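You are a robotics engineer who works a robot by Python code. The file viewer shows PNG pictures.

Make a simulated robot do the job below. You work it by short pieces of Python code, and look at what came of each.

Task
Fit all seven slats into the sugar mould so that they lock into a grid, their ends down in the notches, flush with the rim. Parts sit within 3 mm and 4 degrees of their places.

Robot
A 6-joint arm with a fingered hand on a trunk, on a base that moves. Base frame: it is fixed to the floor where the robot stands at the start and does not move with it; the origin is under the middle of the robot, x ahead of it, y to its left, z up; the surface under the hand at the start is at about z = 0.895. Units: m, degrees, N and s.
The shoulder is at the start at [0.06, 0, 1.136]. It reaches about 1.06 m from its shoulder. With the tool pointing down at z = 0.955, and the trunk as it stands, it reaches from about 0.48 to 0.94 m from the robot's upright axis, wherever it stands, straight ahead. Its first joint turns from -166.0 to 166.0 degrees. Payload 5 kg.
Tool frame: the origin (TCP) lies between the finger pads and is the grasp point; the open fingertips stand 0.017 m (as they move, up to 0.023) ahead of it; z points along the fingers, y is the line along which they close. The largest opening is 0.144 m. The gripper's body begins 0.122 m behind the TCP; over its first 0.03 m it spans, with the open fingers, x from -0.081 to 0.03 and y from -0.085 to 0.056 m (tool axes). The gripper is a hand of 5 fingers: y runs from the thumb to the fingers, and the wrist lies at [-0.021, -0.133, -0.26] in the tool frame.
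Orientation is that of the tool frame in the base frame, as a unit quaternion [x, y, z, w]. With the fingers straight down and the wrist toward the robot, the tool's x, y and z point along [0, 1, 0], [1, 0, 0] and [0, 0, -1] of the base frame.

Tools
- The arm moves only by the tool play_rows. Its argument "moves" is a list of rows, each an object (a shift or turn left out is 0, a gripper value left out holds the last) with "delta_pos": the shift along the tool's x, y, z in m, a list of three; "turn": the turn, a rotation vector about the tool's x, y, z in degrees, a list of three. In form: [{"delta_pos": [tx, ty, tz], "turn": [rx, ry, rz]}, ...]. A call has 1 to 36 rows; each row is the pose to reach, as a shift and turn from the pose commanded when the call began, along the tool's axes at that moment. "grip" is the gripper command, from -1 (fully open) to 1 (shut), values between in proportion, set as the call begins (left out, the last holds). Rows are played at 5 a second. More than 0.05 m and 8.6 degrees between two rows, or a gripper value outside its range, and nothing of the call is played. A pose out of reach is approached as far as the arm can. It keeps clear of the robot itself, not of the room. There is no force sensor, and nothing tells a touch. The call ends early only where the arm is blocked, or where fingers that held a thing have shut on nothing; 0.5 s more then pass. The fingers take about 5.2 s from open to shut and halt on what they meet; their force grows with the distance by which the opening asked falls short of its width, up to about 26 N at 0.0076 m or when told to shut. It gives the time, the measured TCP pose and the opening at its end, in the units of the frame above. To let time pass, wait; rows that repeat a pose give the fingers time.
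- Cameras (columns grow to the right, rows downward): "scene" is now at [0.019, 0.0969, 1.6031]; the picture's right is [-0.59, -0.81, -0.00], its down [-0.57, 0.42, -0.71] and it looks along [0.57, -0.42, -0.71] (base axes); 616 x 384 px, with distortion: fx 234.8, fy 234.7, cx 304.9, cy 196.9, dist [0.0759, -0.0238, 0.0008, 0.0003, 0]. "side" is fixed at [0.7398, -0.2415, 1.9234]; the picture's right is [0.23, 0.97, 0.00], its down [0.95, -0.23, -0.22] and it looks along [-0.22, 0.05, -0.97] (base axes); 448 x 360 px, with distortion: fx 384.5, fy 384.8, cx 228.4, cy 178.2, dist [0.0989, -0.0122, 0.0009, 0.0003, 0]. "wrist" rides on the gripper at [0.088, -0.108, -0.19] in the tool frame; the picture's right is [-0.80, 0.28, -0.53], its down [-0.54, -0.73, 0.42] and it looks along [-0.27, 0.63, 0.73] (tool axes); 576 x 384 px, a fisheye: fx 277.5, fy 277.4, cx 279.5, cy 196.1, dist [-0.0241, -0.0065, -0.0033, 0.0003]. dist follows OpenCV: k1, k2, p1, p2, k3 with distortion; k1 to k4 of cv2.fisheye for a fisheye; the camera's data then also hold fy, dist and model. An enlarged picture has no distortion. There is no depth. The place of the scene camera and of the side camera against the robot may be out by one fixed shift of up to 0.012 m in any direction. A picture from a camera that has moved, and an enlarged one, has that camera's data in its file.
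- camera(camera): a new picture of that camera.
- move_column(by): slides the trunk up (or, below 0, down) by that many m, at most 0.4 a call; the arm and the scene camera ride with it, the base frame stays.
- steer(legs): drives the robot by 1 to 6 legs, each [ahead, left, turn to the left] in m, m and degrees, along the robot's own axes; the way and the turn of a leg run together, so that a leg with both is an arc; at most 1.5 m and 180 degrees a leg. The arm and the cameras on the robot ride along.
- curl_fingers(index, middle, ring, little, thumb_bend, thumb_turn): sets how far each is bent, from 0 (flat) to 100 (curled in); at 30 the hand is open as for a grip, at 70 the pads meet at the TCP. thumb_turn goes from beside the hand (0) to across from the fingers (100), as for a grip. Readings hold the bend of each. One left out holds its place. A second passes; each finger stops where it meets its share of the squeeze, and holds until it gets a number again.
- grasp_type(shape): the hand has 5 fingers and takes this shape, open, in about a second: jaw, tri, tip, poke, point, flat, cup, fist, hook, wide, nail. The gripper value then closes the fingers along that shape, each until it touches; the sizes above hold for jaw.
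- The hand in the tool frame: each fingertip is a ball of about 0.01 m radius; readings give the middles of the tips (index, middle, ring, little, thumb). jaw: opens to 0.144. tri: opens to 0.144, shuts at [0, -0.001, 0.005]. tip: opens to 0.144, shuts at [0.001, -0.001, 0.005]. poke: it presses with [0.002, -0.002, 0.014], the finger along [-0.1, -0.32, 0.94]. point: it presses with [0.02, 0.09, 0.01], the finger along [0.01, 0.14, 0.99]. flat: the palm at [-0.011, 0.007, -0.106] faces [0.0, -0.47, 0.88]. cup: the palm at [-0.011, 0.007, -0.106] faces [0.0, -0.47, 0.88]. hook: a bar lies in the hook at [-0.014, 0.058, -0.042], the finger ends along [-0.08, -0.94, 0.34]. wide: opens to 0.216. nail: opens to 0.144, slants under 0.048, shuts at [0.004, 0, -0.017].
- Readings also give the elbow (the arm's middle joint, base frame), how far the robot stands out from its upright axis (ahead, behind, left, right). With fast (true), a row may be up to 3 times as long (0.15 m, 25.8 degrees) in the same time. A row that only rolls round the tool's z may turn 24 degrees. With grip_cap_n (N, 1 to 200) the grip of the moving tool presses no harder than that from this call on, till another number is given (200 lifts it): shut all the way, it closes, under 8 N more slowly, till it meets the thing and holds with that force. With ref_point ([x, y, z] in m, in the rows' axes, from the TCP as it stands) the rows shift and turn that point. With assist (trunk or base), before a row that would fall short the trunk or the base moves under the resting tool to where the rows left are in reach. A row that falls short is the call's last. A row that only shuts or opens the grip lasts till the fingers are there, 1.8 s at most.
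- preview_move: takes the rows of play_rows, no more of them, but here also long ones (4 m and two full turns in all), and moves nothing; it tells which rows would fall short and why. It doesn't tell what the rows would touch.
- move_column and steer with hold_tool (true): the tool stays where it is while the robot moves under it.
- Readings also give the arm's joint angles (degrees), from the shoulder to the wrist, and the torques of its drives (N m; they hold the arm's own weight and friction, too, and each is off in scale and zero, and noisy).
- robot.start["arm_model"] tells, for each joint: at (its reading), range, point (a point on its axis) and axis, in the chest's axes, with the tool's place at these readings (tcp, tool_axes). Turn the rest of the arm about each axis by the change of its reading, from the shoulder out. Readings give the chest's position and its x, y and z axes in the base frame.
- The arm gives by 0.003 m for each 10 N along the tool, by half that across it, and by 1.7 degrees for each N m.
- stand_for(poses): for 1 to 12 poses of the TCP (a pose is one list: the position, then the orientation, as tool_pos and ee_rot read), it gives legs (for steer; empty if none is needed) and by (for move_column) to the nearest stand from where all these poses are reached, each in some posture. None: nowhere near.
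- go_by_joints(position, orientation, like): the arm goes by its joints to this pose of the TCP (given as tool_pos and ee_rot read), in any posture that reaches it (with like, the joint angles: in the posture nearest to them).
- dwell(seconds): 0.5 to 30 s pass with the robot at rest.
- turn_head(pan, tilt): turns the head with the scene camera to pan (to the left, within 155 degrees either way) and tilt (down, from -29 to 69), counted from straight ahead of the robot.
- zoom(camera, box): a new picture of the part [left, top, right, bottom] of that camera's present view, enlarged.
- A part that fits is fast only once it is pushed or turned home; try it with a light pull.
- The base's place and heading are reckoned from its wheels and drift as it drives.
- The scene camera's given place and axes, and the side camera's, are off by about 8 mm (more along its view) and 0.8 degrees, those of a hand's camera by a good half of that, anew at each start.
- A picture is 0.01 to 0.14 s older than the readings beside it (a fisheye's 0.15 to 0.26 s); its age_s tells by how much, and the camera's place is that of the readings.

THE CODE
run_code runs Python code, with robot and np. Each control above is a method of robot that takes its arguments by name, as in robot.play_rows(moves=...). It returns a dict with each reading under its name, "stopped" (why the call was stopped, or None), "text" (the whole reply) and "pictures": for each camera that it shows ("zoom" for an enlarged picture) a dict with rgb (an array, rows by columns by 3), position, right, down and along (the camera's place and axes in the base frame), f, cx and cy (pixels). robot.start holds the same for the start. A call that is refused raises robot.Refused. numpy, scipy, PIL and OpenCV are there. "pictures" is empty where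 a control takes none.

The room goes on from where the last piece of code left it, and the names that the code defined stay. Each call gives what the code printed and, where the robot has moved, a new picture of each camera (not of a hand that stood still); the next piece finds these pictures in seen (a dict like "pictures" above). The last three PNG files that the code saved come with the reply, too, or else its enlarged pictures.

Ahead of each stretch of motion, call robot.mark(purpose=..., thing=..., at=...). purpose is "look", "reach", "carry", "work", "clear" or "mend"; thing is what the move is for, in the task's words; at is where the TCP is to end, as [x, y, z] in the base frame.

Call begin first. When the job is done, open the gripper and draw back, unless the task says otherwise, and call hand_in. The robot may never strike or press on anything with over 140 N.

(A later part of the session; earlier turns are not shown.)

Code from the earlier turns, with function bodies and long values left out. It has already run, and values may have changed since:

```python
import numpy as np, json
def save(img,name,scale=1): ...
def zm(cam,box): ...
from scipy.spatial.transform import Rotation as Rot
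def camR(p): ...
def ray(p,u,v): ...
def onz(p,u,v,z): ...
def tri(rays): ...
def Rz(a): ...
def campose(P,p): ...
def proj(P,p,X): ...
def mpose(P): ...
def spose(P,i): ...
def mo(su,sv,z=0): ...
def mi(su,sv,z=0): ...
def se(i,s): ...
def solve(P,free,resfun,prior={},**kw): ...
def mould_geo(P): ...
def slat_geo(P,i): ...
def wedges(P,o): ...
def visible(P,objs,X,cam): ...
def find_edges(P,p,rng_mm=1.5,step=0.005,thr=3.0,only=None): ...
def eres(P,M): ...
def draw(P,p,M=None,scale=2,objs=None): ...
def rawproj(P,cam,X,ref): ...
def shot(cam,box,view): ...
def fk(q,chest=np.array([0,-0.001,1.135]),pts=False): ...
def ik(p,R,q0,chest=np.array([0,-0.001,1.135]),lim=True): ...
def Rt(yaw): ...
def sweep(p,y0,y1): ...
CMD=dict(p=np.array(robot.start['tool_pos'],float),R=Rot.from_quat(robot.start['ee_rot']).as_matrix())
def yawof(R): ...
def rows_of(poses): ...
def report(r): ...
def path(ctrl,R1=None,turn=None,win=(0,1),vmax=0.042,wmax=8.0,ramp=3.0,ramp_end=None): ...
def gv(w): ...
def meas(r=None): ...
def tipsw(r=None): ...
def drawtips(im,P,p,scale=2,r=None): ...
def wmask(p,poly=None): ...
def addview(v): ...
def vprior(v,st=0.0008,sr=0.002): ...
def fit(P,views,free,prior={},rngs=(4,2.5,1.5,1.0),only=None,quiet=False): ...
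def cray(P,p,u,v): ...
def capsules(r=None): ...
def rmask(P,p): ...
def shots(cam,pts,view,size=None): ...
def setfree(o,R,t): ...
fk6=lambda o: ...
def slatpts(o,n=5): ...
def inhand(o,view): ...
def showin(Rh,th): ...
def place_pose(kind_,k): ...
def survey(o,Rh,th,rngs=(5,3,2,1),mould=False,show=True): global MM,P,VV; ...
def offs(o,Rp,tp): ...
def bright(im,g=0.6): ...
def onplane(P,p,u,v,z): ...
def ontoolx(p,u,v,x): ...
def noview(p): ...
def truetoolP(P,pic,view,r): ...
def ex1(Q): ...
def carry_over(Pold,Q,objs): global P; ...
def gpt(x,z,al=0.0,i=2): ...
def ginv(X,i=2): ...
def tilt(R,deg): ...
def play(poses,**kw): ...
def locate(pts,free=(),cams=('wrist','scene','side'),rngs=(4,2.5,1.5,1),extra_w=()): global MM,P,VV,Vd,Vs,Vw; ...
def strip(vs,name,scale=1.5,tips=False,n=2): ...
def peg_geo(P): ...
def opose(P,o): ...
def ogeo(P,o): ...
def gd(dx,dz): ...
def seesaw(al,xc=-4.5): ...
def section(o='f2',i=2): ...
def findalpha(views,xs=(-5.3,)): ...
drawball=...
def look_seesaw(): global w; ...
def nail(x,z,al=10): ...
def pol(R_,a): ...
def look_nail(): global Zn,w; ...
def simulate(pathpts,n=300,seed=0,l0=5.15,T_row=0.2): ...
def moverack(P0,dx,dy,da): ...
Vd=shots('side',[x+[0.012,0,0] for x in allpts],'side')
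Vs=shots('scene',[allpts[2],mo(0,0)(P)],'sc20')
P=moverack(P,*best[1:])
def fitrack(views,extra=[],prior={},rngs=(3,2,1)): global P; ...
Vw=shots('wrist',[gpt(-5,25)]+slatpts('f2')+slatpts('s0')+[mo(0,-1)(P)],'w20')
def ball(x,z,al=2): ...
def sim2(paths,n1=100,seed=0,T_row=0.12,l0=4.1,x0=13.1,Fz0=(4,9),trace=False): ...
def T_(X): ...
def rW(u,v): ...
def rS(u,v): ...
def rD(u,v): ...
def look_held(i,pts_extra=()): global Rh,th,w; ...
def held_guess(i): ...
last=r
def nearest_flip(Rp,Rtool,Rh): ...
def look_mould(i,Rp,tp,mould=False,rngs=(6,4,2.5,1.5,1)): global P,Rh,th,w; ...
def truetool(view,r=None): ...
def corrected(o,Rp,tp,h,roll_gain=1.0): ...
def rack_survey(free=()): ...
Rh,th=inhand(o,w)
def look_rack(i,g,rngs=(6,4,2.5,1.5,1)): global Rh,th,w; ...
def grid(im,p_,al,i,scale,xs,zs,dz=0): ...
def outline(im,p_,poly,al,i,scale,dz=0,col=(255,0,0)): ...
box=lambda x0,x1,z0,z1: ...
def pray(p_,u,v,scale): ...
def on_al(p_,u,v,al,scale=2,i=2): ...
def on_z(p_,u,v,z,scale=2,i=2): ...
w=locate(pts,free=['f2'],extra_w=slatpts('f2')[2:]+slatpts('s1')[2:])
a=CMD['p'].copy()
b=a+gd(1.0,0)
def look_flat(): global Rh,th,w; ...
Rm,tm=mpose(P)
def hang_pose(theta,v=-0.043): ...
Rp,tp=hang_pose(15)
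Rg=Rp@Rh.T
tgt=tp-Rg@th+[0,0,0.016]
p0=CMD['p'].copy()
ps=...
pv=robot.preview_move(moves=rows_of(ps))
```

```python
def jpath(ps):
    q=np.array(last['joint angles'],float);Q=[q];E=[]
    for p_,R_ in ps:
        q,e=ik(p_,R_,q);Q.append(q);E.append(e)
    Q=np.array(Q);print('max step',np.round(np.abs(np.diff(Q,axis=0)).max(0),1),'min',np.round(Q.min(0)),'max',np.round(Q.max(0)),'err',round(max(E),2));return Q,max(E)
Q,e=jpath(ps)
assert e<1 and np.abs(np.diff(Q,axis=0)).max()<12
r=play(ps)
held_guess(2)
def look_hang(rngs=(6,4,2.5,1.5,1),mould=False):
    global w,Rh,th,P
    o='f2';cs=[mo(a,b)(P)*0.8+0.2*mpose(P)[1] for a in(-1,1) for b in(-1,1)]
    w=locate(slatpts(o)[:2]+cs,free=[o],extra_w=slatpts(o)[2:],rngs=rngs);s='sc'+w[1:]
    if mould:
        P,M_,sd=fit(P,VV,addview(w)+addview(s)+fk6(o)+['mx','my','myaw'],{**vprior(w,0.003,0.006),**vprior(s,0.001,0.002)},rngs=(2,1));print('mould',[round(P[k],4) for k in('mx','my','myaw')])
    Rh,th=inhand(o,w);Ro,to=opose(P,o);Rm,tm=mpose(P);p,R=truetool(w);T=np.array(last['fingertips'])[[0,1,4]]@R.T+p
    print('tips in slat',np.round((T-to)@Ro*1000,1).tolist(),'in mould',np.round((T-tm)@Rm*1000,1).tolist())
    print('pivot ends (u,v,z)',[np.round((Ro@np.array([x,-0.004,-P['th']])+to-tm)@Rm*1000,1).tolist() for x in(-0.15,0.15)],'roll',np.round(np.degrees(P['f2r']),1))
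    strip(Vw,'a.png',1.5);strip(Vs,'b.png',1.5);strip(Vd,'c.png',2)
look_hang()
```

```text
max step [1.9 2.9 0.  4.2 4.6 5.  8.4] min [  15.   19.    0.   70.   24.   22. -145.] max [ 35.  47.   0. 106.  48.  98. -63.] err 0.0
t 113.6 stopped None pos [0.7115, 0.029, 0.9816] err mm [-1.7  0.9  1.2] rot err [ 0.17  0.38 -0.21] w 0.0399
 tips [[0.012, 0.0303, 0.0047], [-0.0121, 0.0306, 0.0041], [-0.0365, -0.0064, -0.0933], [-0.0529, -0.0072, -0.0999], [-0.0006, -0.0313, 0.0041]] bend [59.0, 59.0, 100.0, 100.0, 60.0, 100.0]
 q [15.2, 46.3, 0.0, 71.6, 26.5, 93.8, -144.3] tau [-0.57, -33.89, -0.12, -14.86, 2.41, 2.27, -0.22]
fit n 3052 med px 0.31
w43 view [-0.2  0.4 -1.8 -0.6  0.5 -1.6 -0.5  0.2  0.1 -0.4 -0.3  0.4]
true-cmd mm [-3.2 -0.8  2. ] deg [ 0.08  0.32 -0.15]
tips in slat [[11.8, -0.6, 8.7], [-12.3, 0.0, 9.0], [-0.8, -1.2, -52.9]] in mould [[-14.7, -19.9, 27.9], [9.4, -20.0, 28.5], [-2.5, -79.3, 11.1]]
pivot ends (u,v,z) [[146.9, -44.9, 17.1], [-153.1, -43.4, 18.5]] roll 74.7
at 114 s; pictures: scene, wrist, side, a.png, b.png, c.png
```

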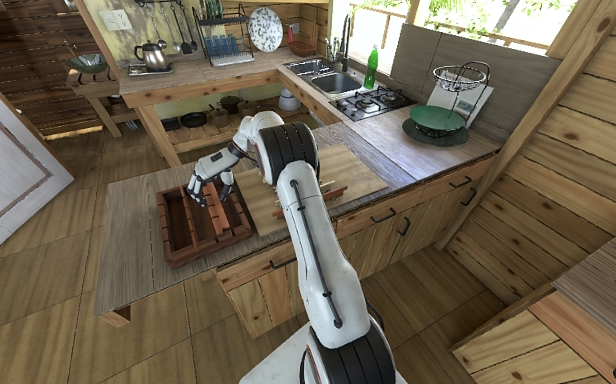

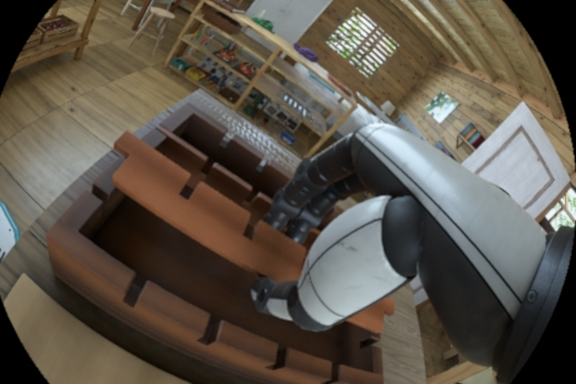

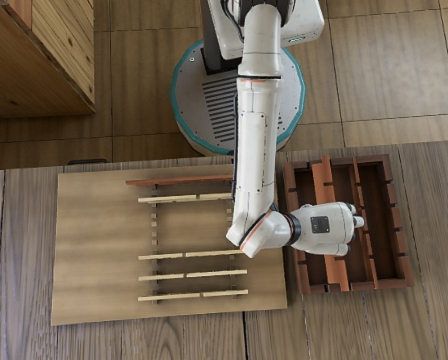

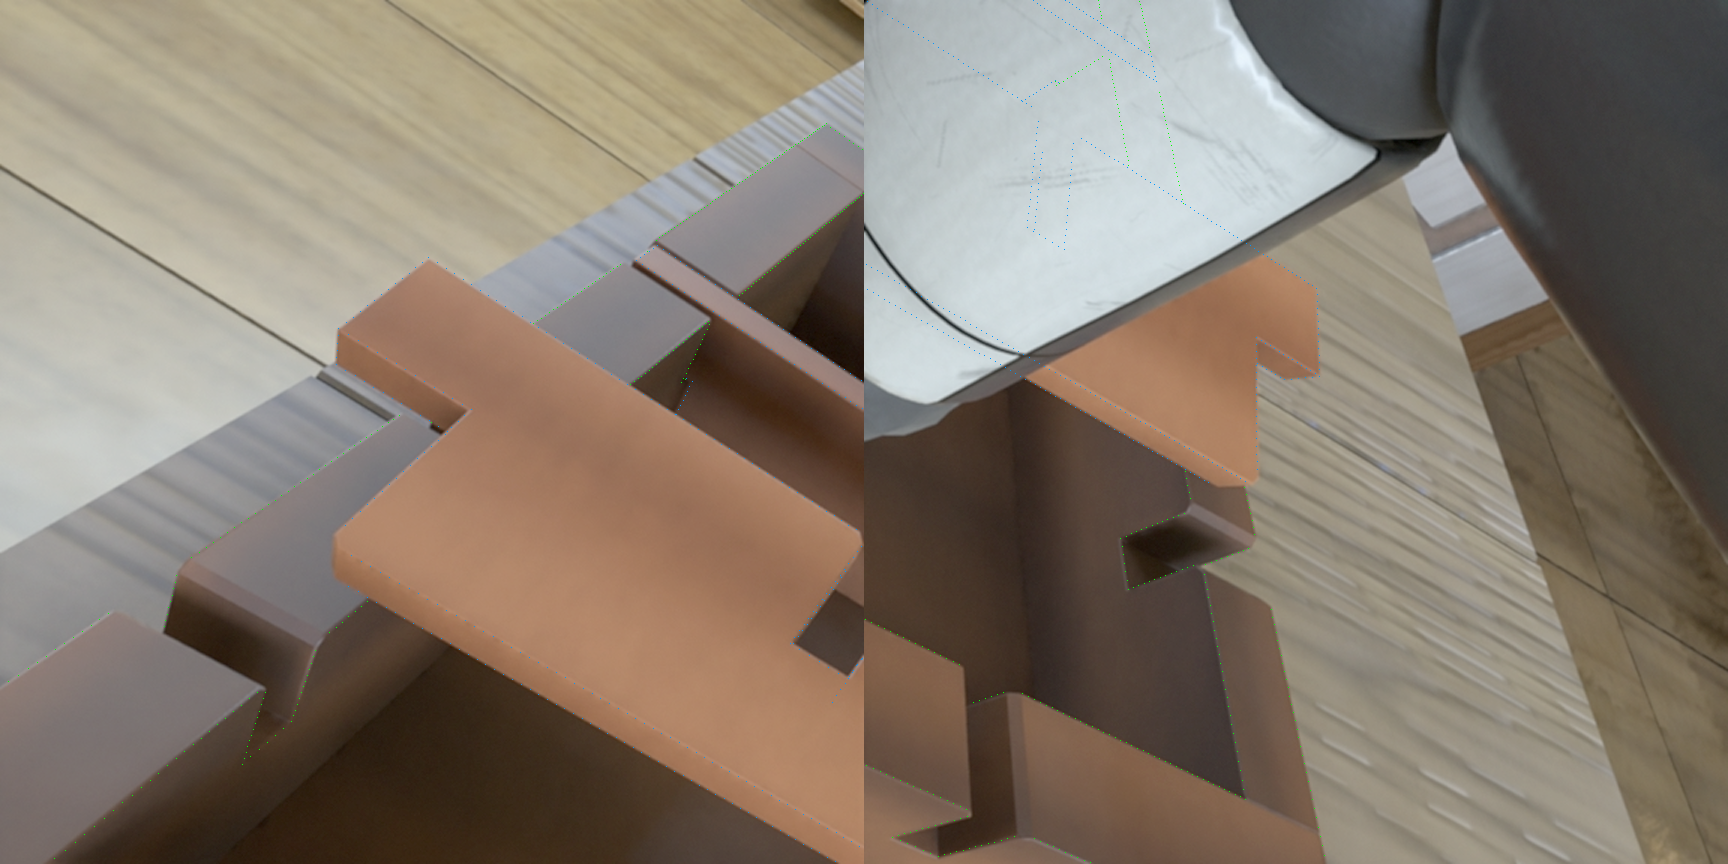

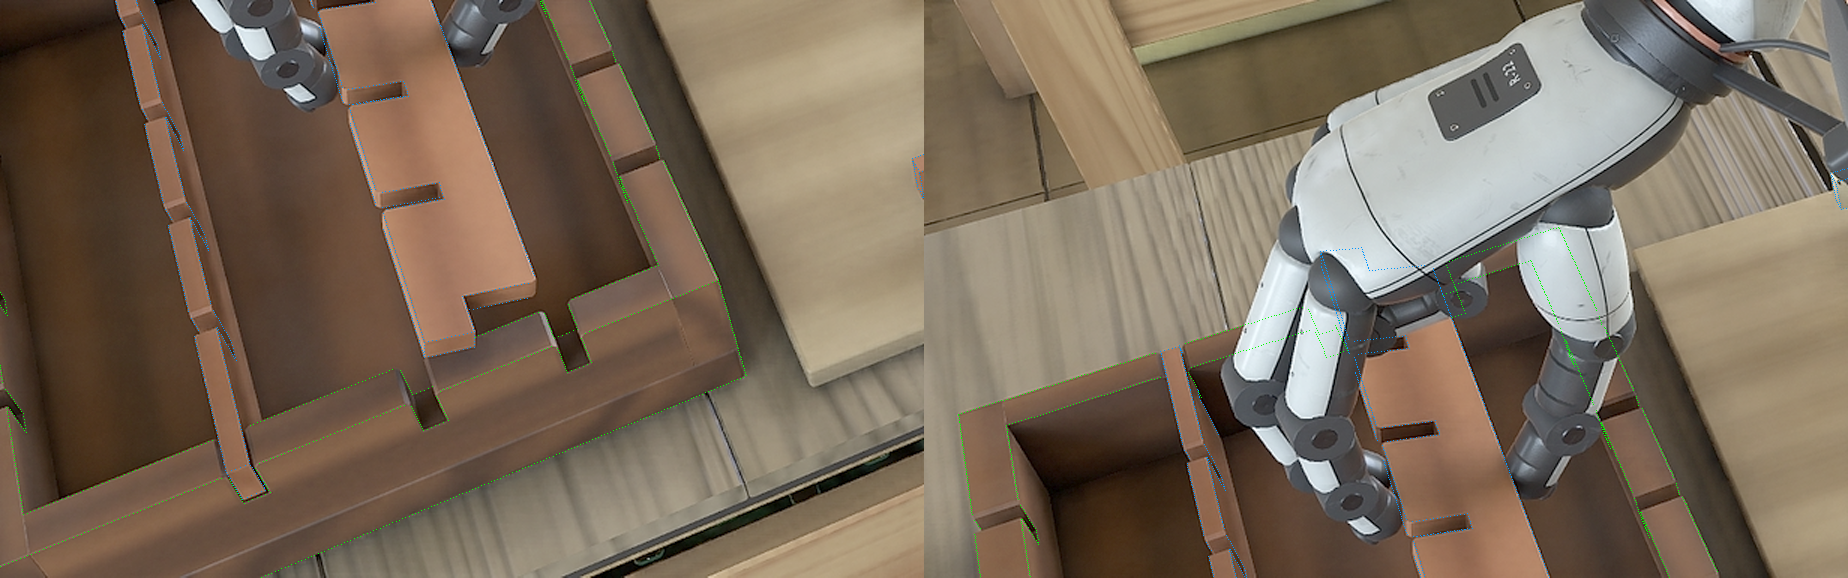

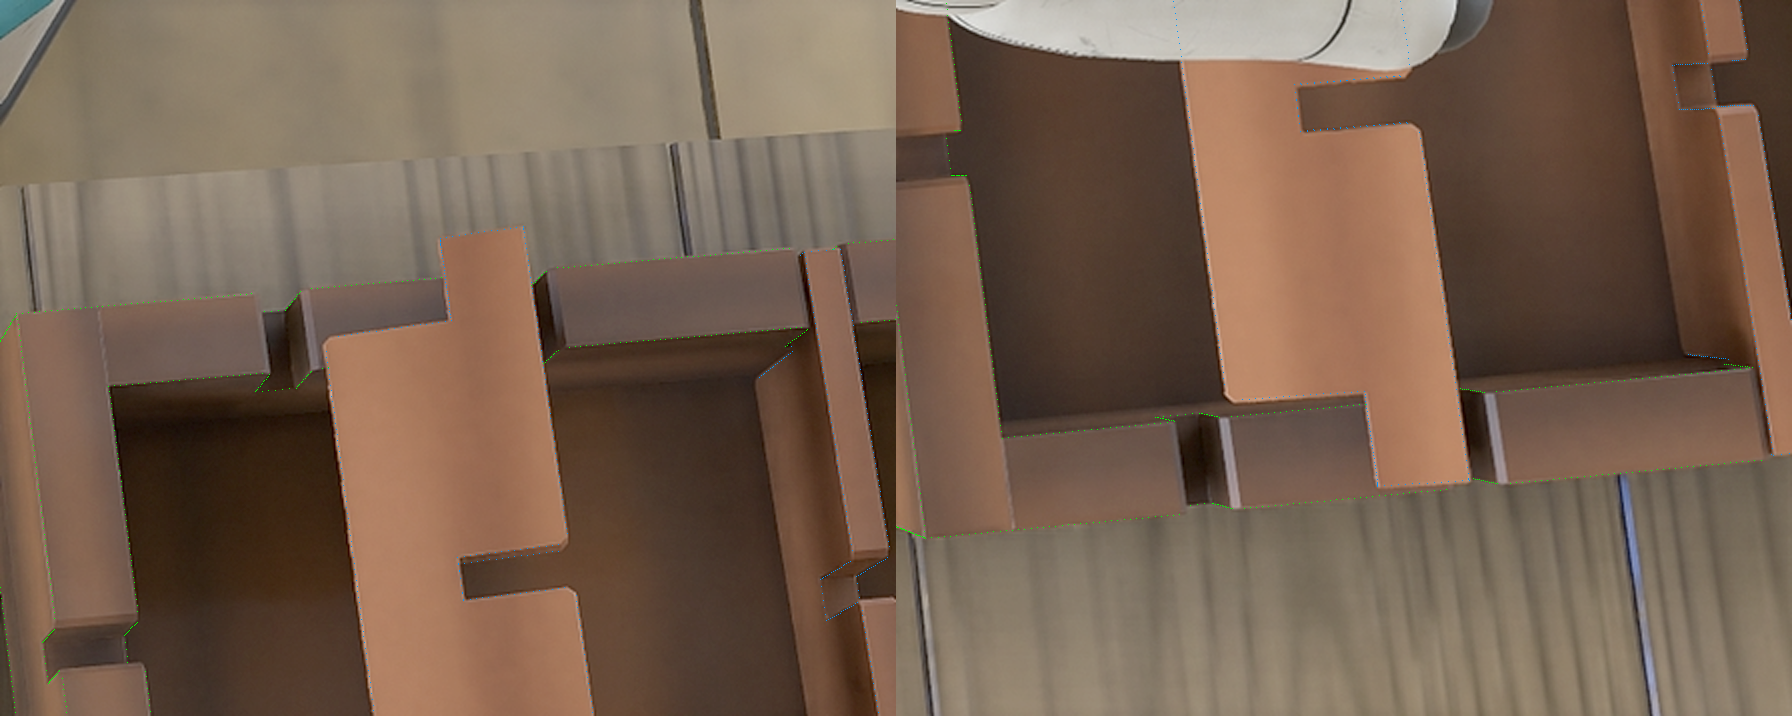

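```python
Rp,tp=hang_pose(15)
pa_,Ra_=corrected('f2',Rp,tp,0)
r=play([(pa_+[0,0,h/1000],Ra_) for h in(16,13,10,8.5)])
held_guess(2);look_hang(mould=True)
```

```text
t 114.7 stopped None pos [0.717, 0.0297, 0.9718] err mm [0.6 0.9 0.7] rot err [0.23 0.2  0.02] w 0.0399
 tips [[0.012, 0.0303, 0.0047], [-0.0121, 0.0306, 0.0041], [-0.0365, -0.0064, -0.0933], [-0.0529, -0.0072, -0.0999], [-0.0006, -0.0313, 0.0041]] bend [59.0, 59.0, 100.0, 100.0, 60.0, 100.0]
 q [14.9, 47.5, 0.0, 70.8, 26.5, 93.3, -144.8] tau [-1.31, -34.51, -0.32, -15.34, 2.57, 2.09, -0.12]
fit n 3014 med px 0.32
w44 view [-0.1 -0.3 -4.   1.4 -0.5  1.4 -0.7  0.3 -0.2 -0.6 -0.5  0.5]
true-cmd mm [-2.7 -1.1  2.5] deg [0.1  0.09 0.03]
fit n 3011 med px 0.32
mould [np.float64(0.7205), np.float64(0.0766), np.float64(-0.151)]
tips in slat [[11.8, -0.4, 8.5], [-12.3, 0.2, 8.8], [-0.9, -0.7, -53.1]] in mould [[-11.4, -19.1, 19.0], [12.7, -18.9, 19.8], [1.4, -78.4, 2.5]]
pivot ends (u,v,z) [[150.5, -42.5, 9.5], [-149.5, -43.3, 8.1]] roll 74.6
at 115 s; pictures: scene, wrist, side, a.png, b.png, c.png
```

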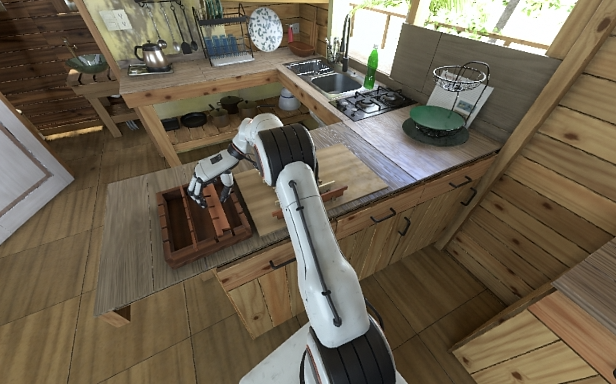

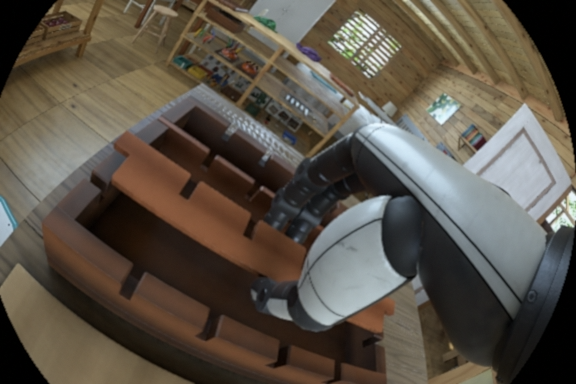

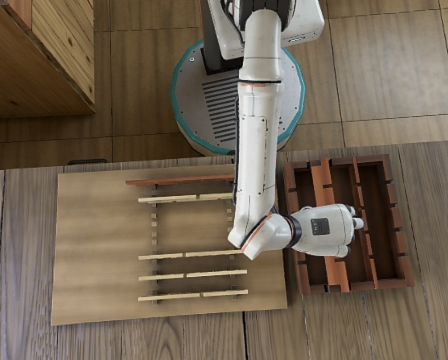

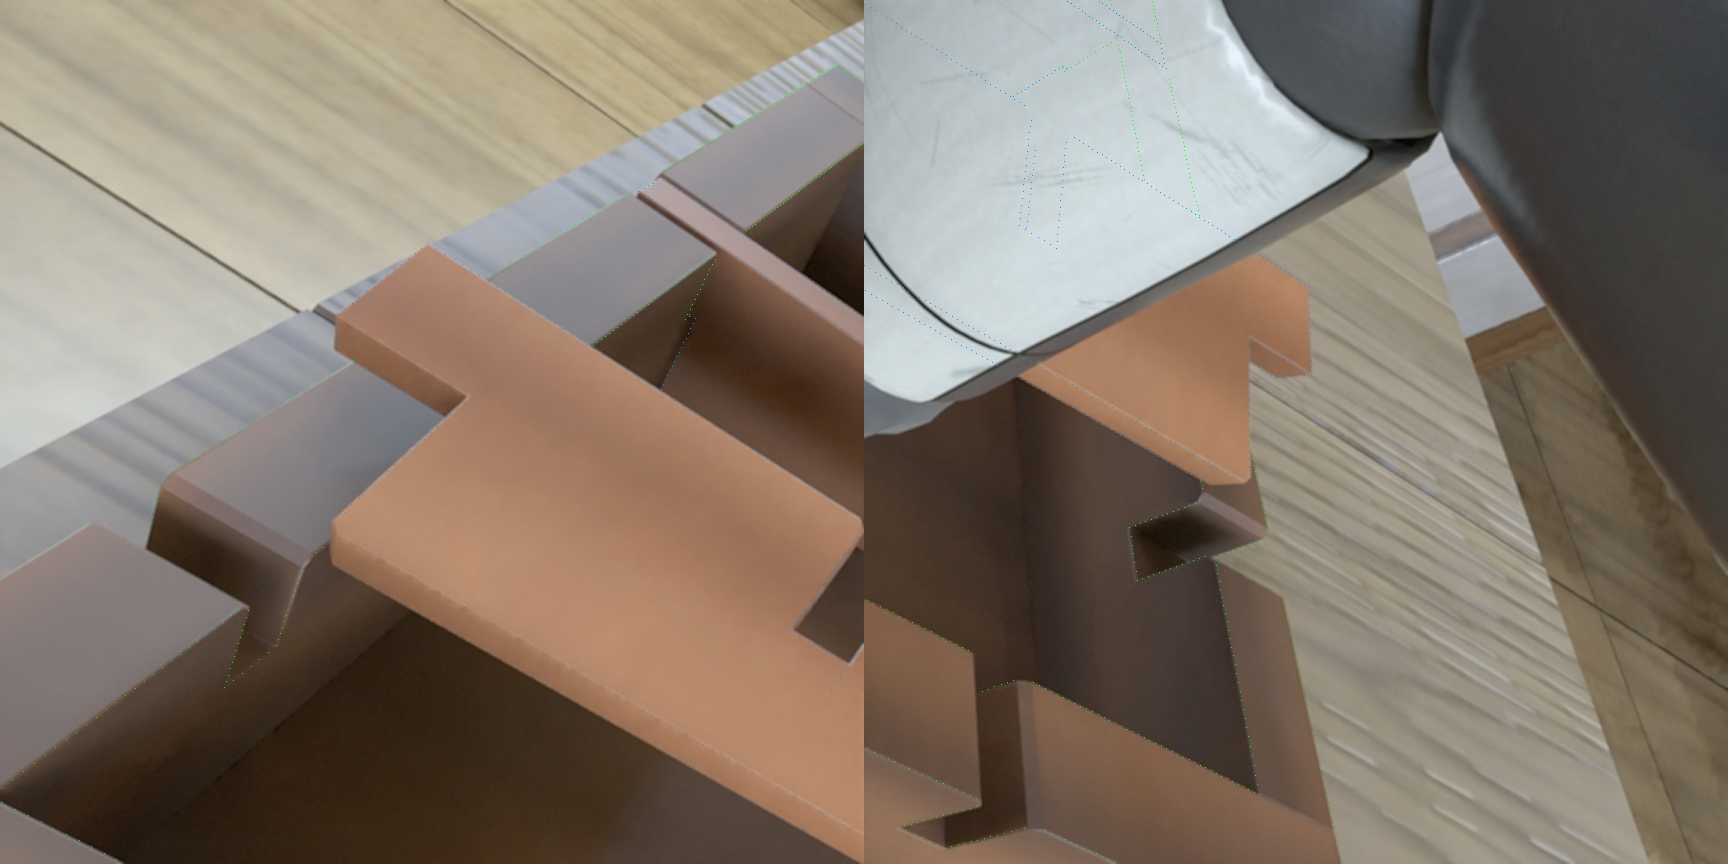

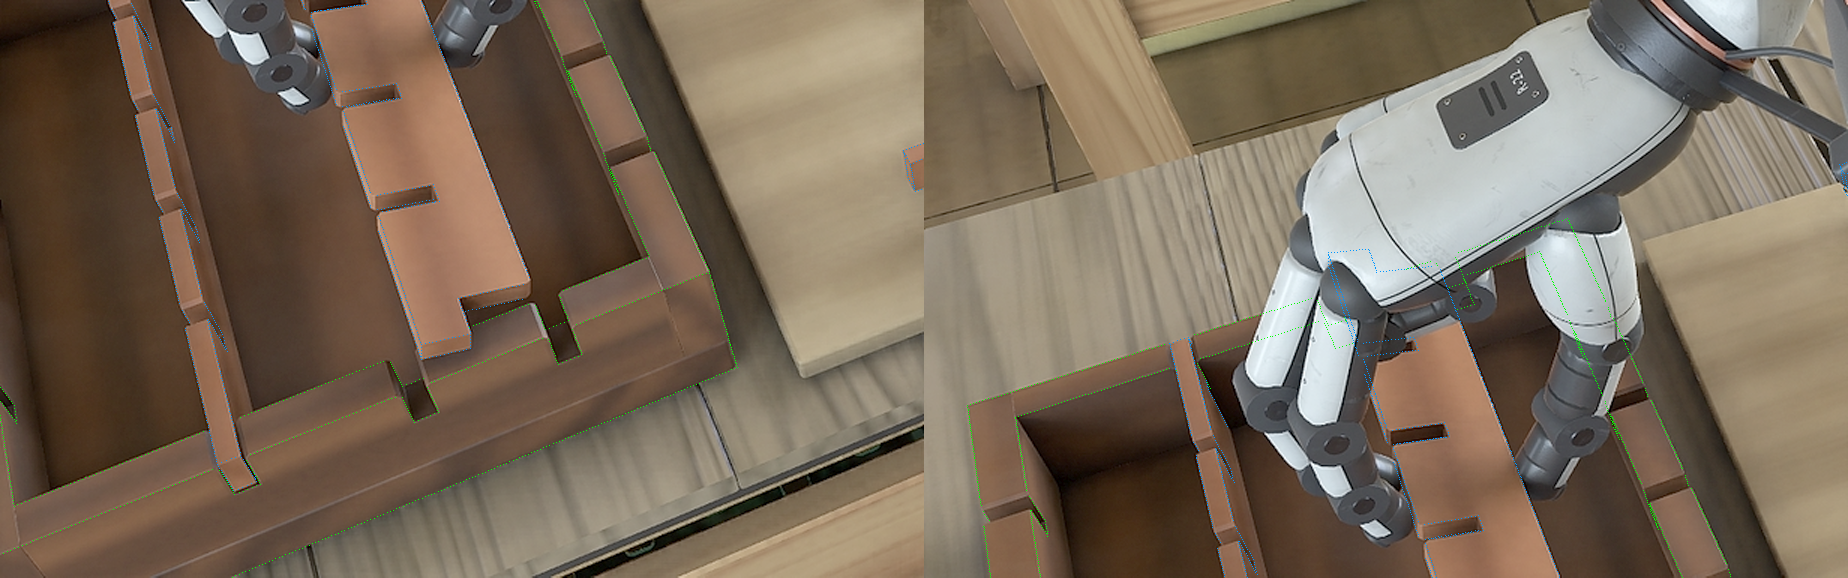

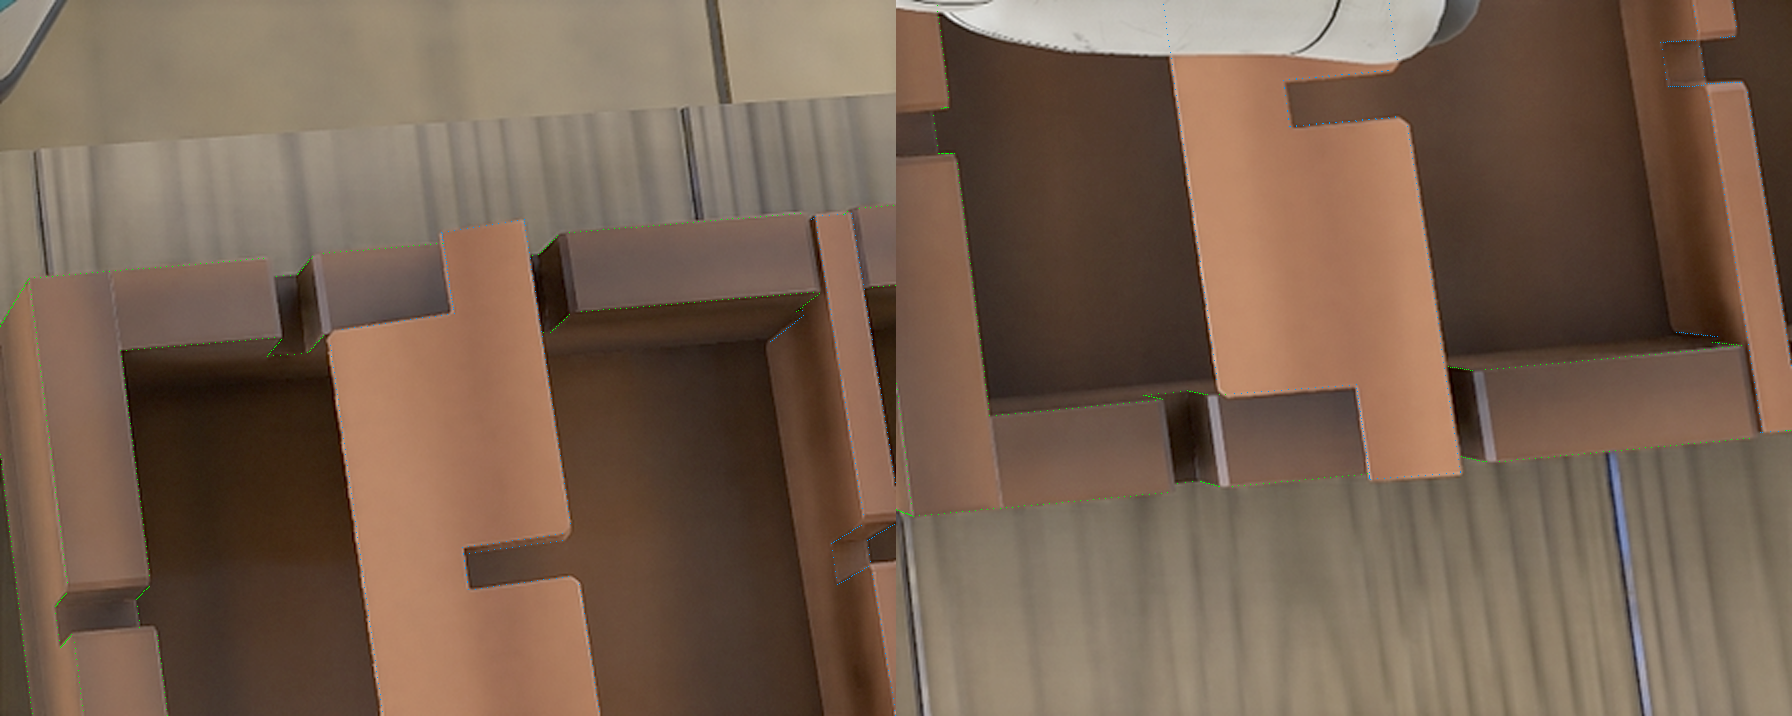

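```python
def blend(pa,Ra,g,h=None):
    """take only the share g of a small correction (the height in full)"""
    p=CMD['p']+(pa-CMD['p'])*np.array([g,g,1]);return p,CMD['R']@Rot.from_rotvec(Rot.from_matrix(CMD['R'].T@Ra).as_rotvec()*g).as_matrix()
Rm,tm=mpose(P);Rp,tp=hang_pose(15)
pa_,Ra_=blend(*corrected('f2',Rp,tp,0),0.7)
r=play([(pa_+[0,0,h/1000],Ra_) for h in(7.5,5.5,3,1,0.2)])
held_guess(2);look_hang()
```

```text
t 116.2 stopped None pos [0.7164, 0.0303, 0.9633] err mm [0.3 1.5 0.8] rot err [-0.11  0.36  0.18] w 0.0399
 tips [[0.0119, 0.0309, 0.0058], [-0.0121, 0.0306, 0.0041], [-0.0365, -0.0064, -0.0933], [-0.0529, -0.0072, -0.0999], [-0.0006, -0.0313, 0.0041]] bend [59.0, 59.0, 100.0, 100.0, 60.0, 100.0]
 q [14.7, 48.1, 0.0, 70.7, 26.5, 92.7, -144.5] tau [-0.67, -34.51, 0.67, -16.27, 2.47, 2.08, -0.16]
fit n 3082 med px 0.34
w45 view [-0.1 -0.  -2.   0.2 -0.9  0.8 -0.6  0.1  0.  -0.4 -0.4  0.4]
true-cmd mm [-2.5 -0.5  2.6] deg [-0.08  0.25  0.14]
tips in slat [[11.6, -1.7, 9.3], [-12.4, -0.0, 9.0], [-1.0, -1.2, -52.9]] in mould [[-11.5, -17.5, 9.4], [12.5, -18.2, 10.9], [1.1, -77.8, -5.9]]
pivot ends (u,v,z) [[150.1, -42.2, 0.5], [-149.9, -43.0, 0.5]] roll 75.4
at 116 s; pictures: scene, wrist, side, a.png, b.png, c.png
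```

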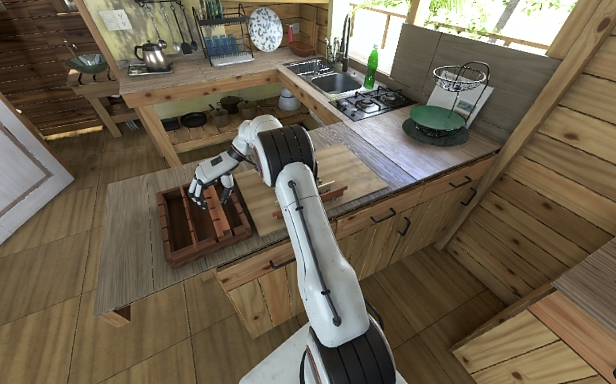

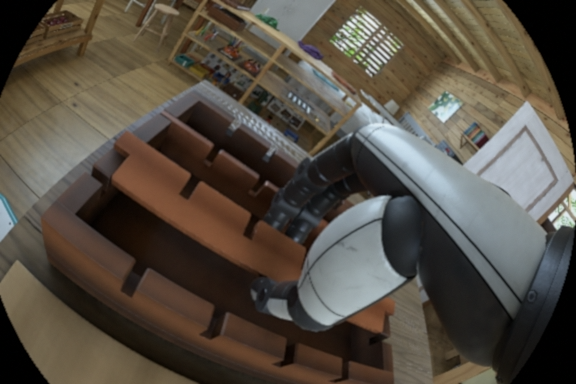

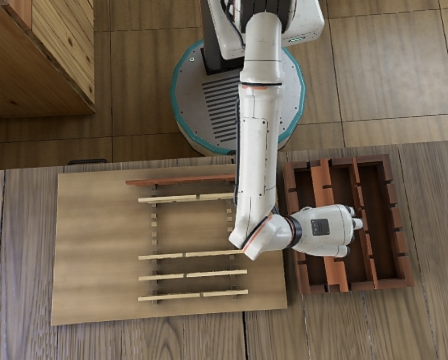

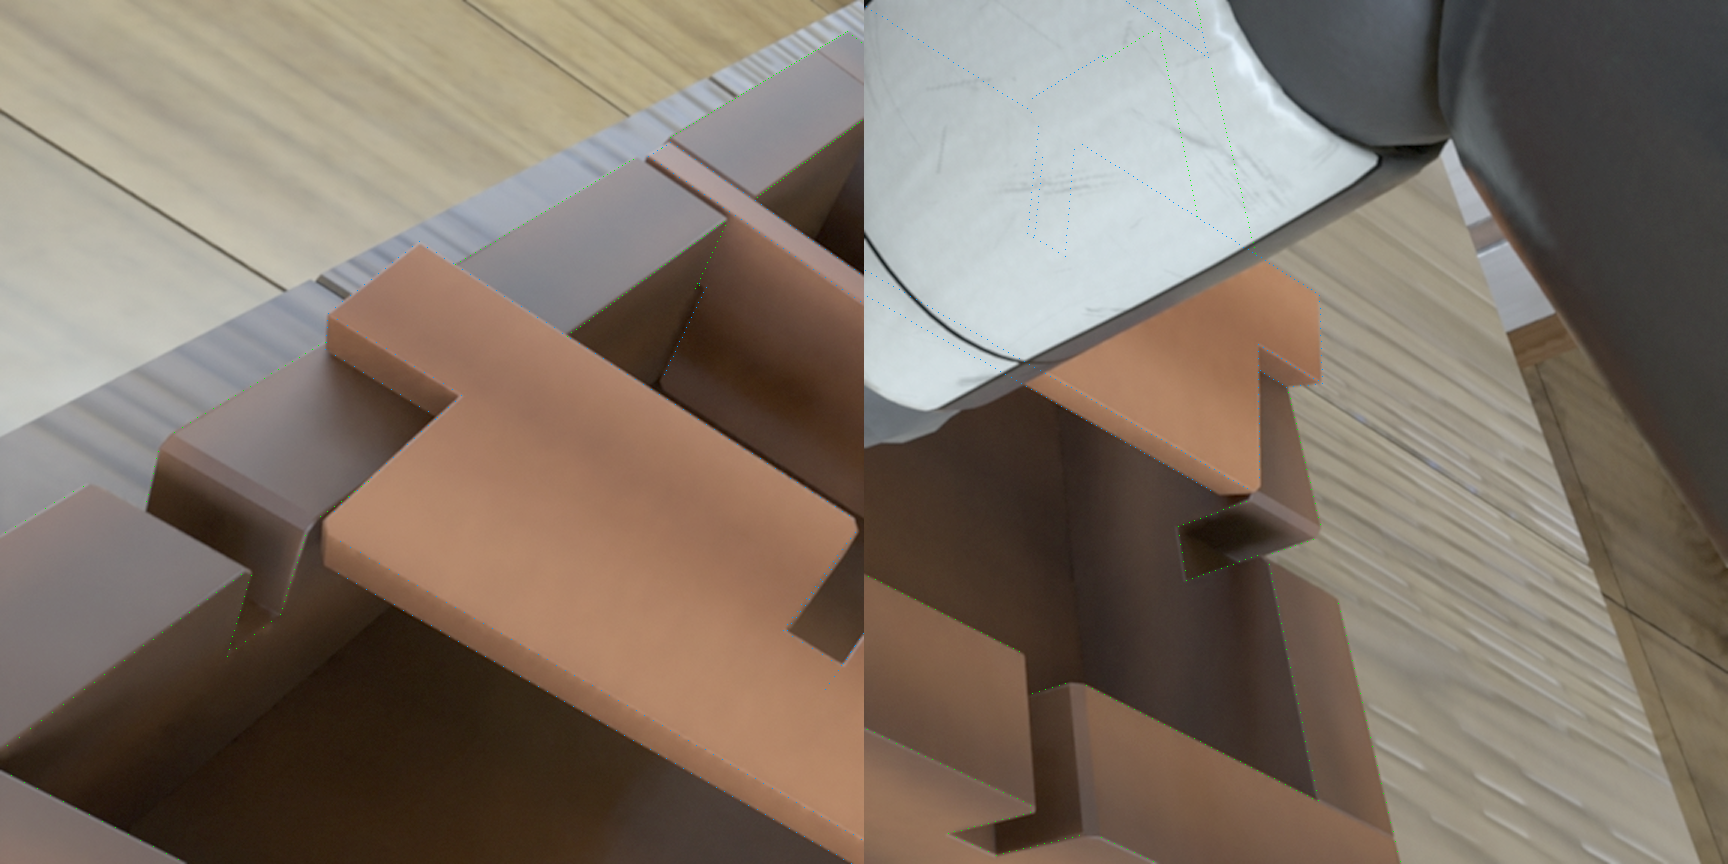

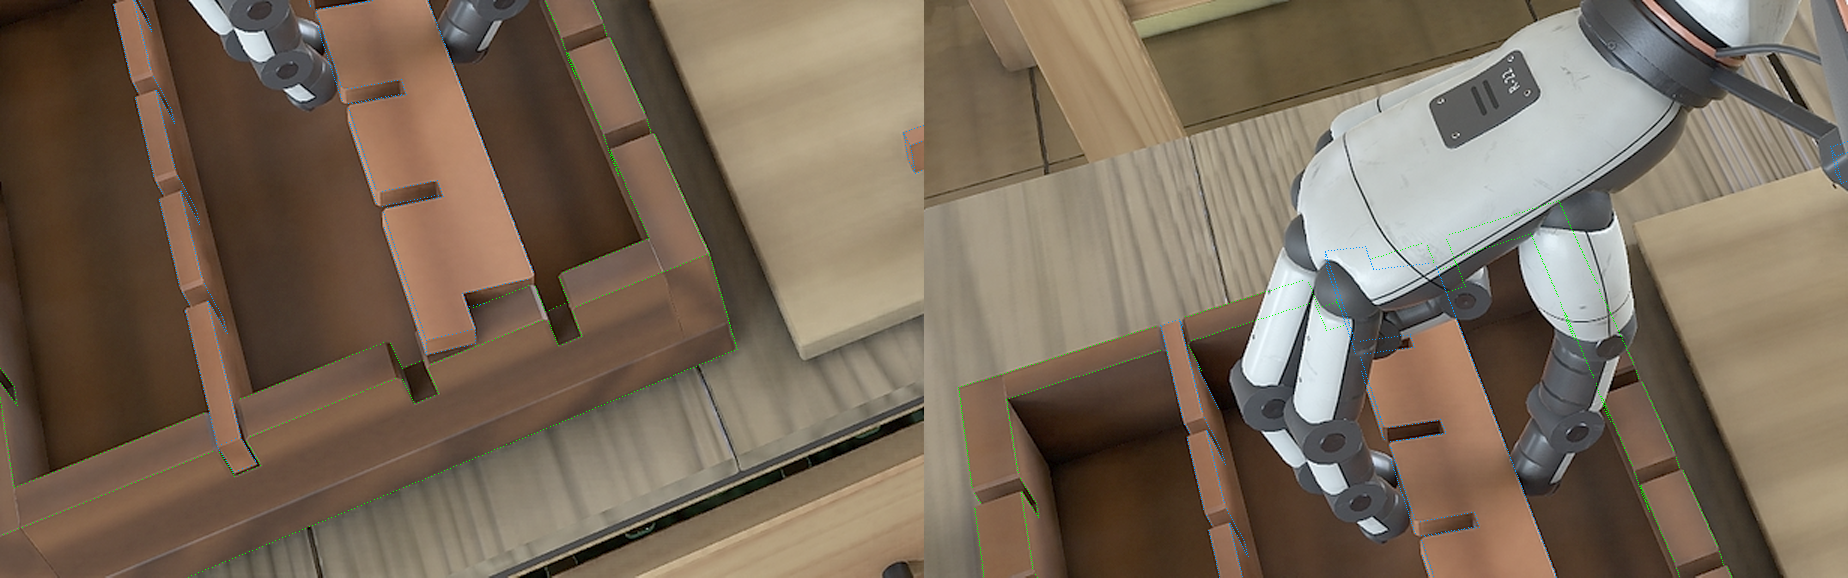

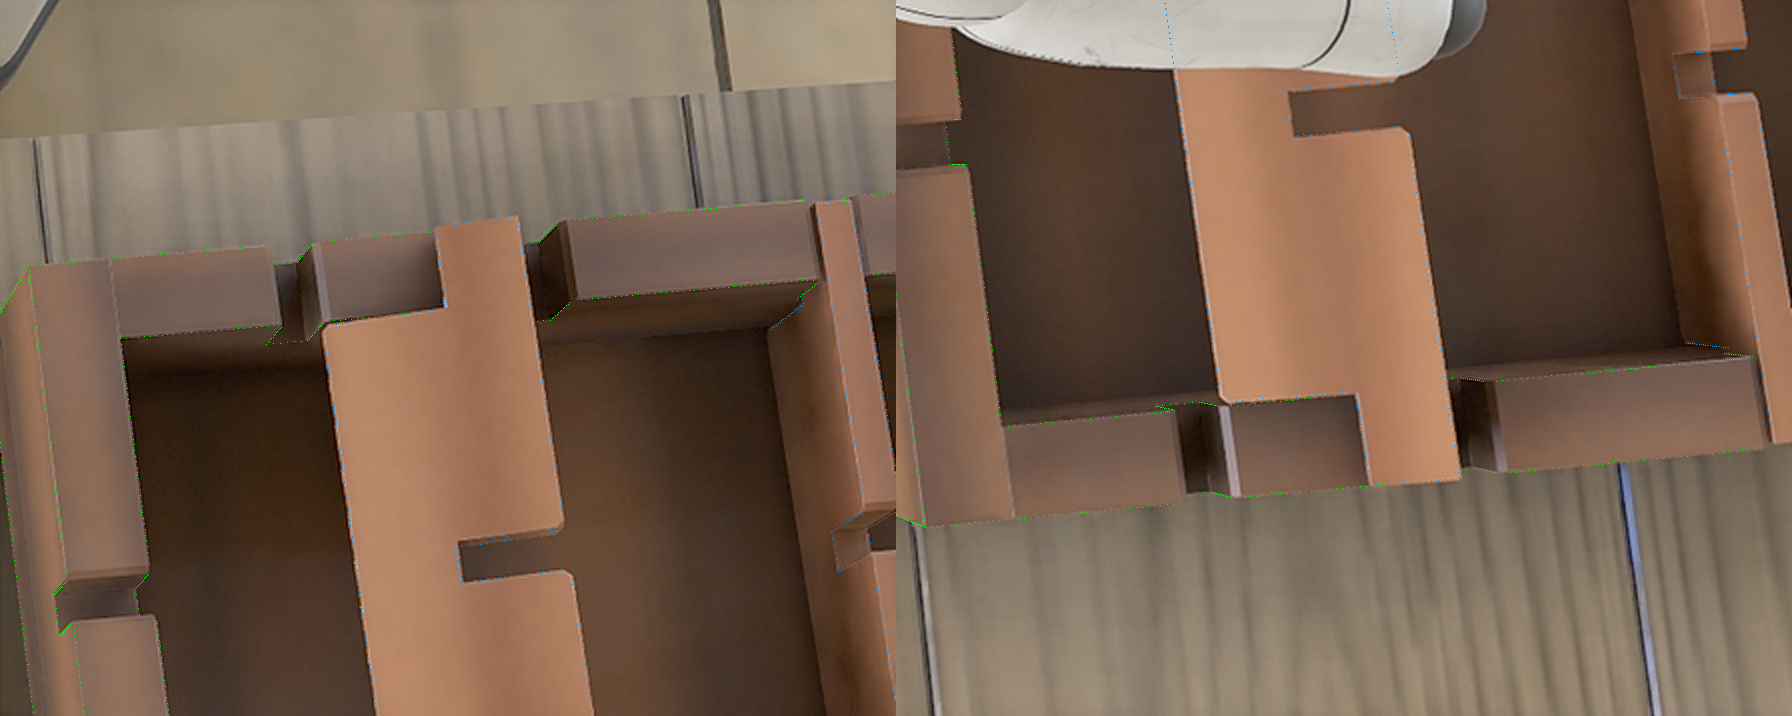

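```python
r=play([(CMD['p'],CMD['R'])]*4,grip=gv(0.051))
setfree('f2',*hang_pose(90))
```

```text
t 118.1 stopped None pos [0.7164, 0.0304, 0.9635] err mm [0.3 1.6 1. ] rot err [-0.11  0.36  0.18] w 0.0508
 tips [[0.0129, 0.0367, 0.0046], [-0.0121, 0.0353, 0.0052], [-0.0349, -0.0103, -0.0788], [-0.0519, -0.0122, -0.087], [-0.0011, -0.037, 0.0045]] bend [56.0, 56.0, 95.0, 96.0, 56.0, 100.0]
 q [14.7, 48.1, 0.0, 70.7, 26.5, 92.6, -144.5] tau [-0.71, -35.11, -0.43, -14.52, 2.37, 2.21, -0.1]
at 118 s; pictures: scene, wrist, side
```

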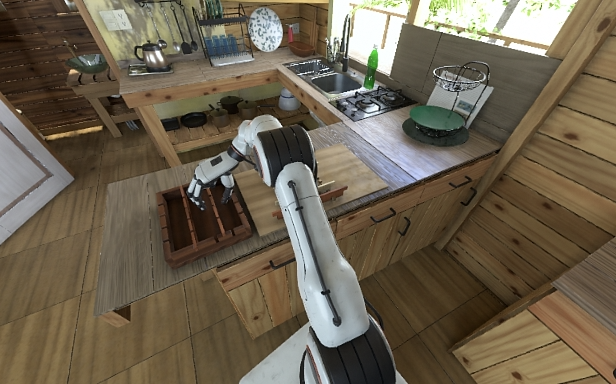

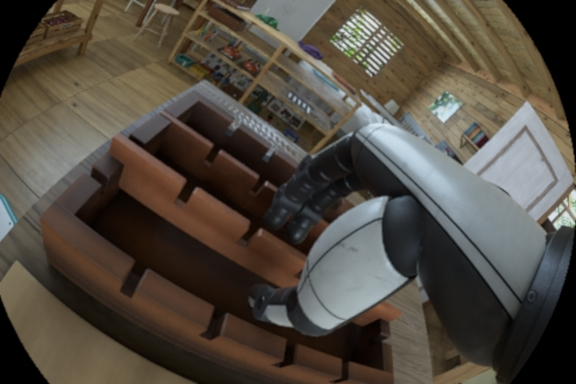

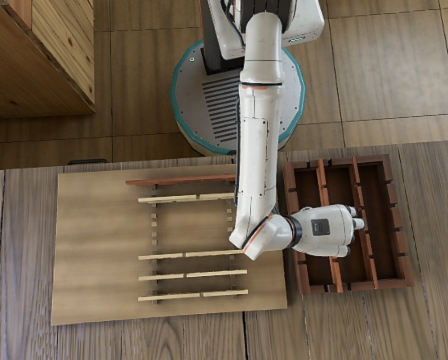

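```python
look_hang(rngs=(8,6,4,2.5,1.5,1));offs('f2',*hang_pose(90))
```

```text
fit n 2927 med px 0.32
w46 view [-0.1 -0.2 -1.4  0.1 -0.9  0.8 -0.2  0.3  0.2 -0.2  0.1 -0.1]
true-cmd mm [-2.2  0.1  2.6] deg [-0.09  0.24  0.14]
tips in slat [[12.8, -34.2, -5.7], [-12.2, -33.1, -6.7], [-1.4, 36.7, -25.7]] in mould [[-12.4, -11.6, 12.1], [12.6, -12.7, 11.1], [1.8, -82.6, -7.8]]
pivot ends (u,v,z) [[150.4, -41.7, 0.7], [-149.6, -41.9, 0.5]] roll 0.1
f2 off mm (along, across, up) [-0.38 -1.21  0.63] deg (roll,pitch,yaw) [0.06 0.04 0.03]
at 118 s; pictures: a.png, b.png, c.png
```

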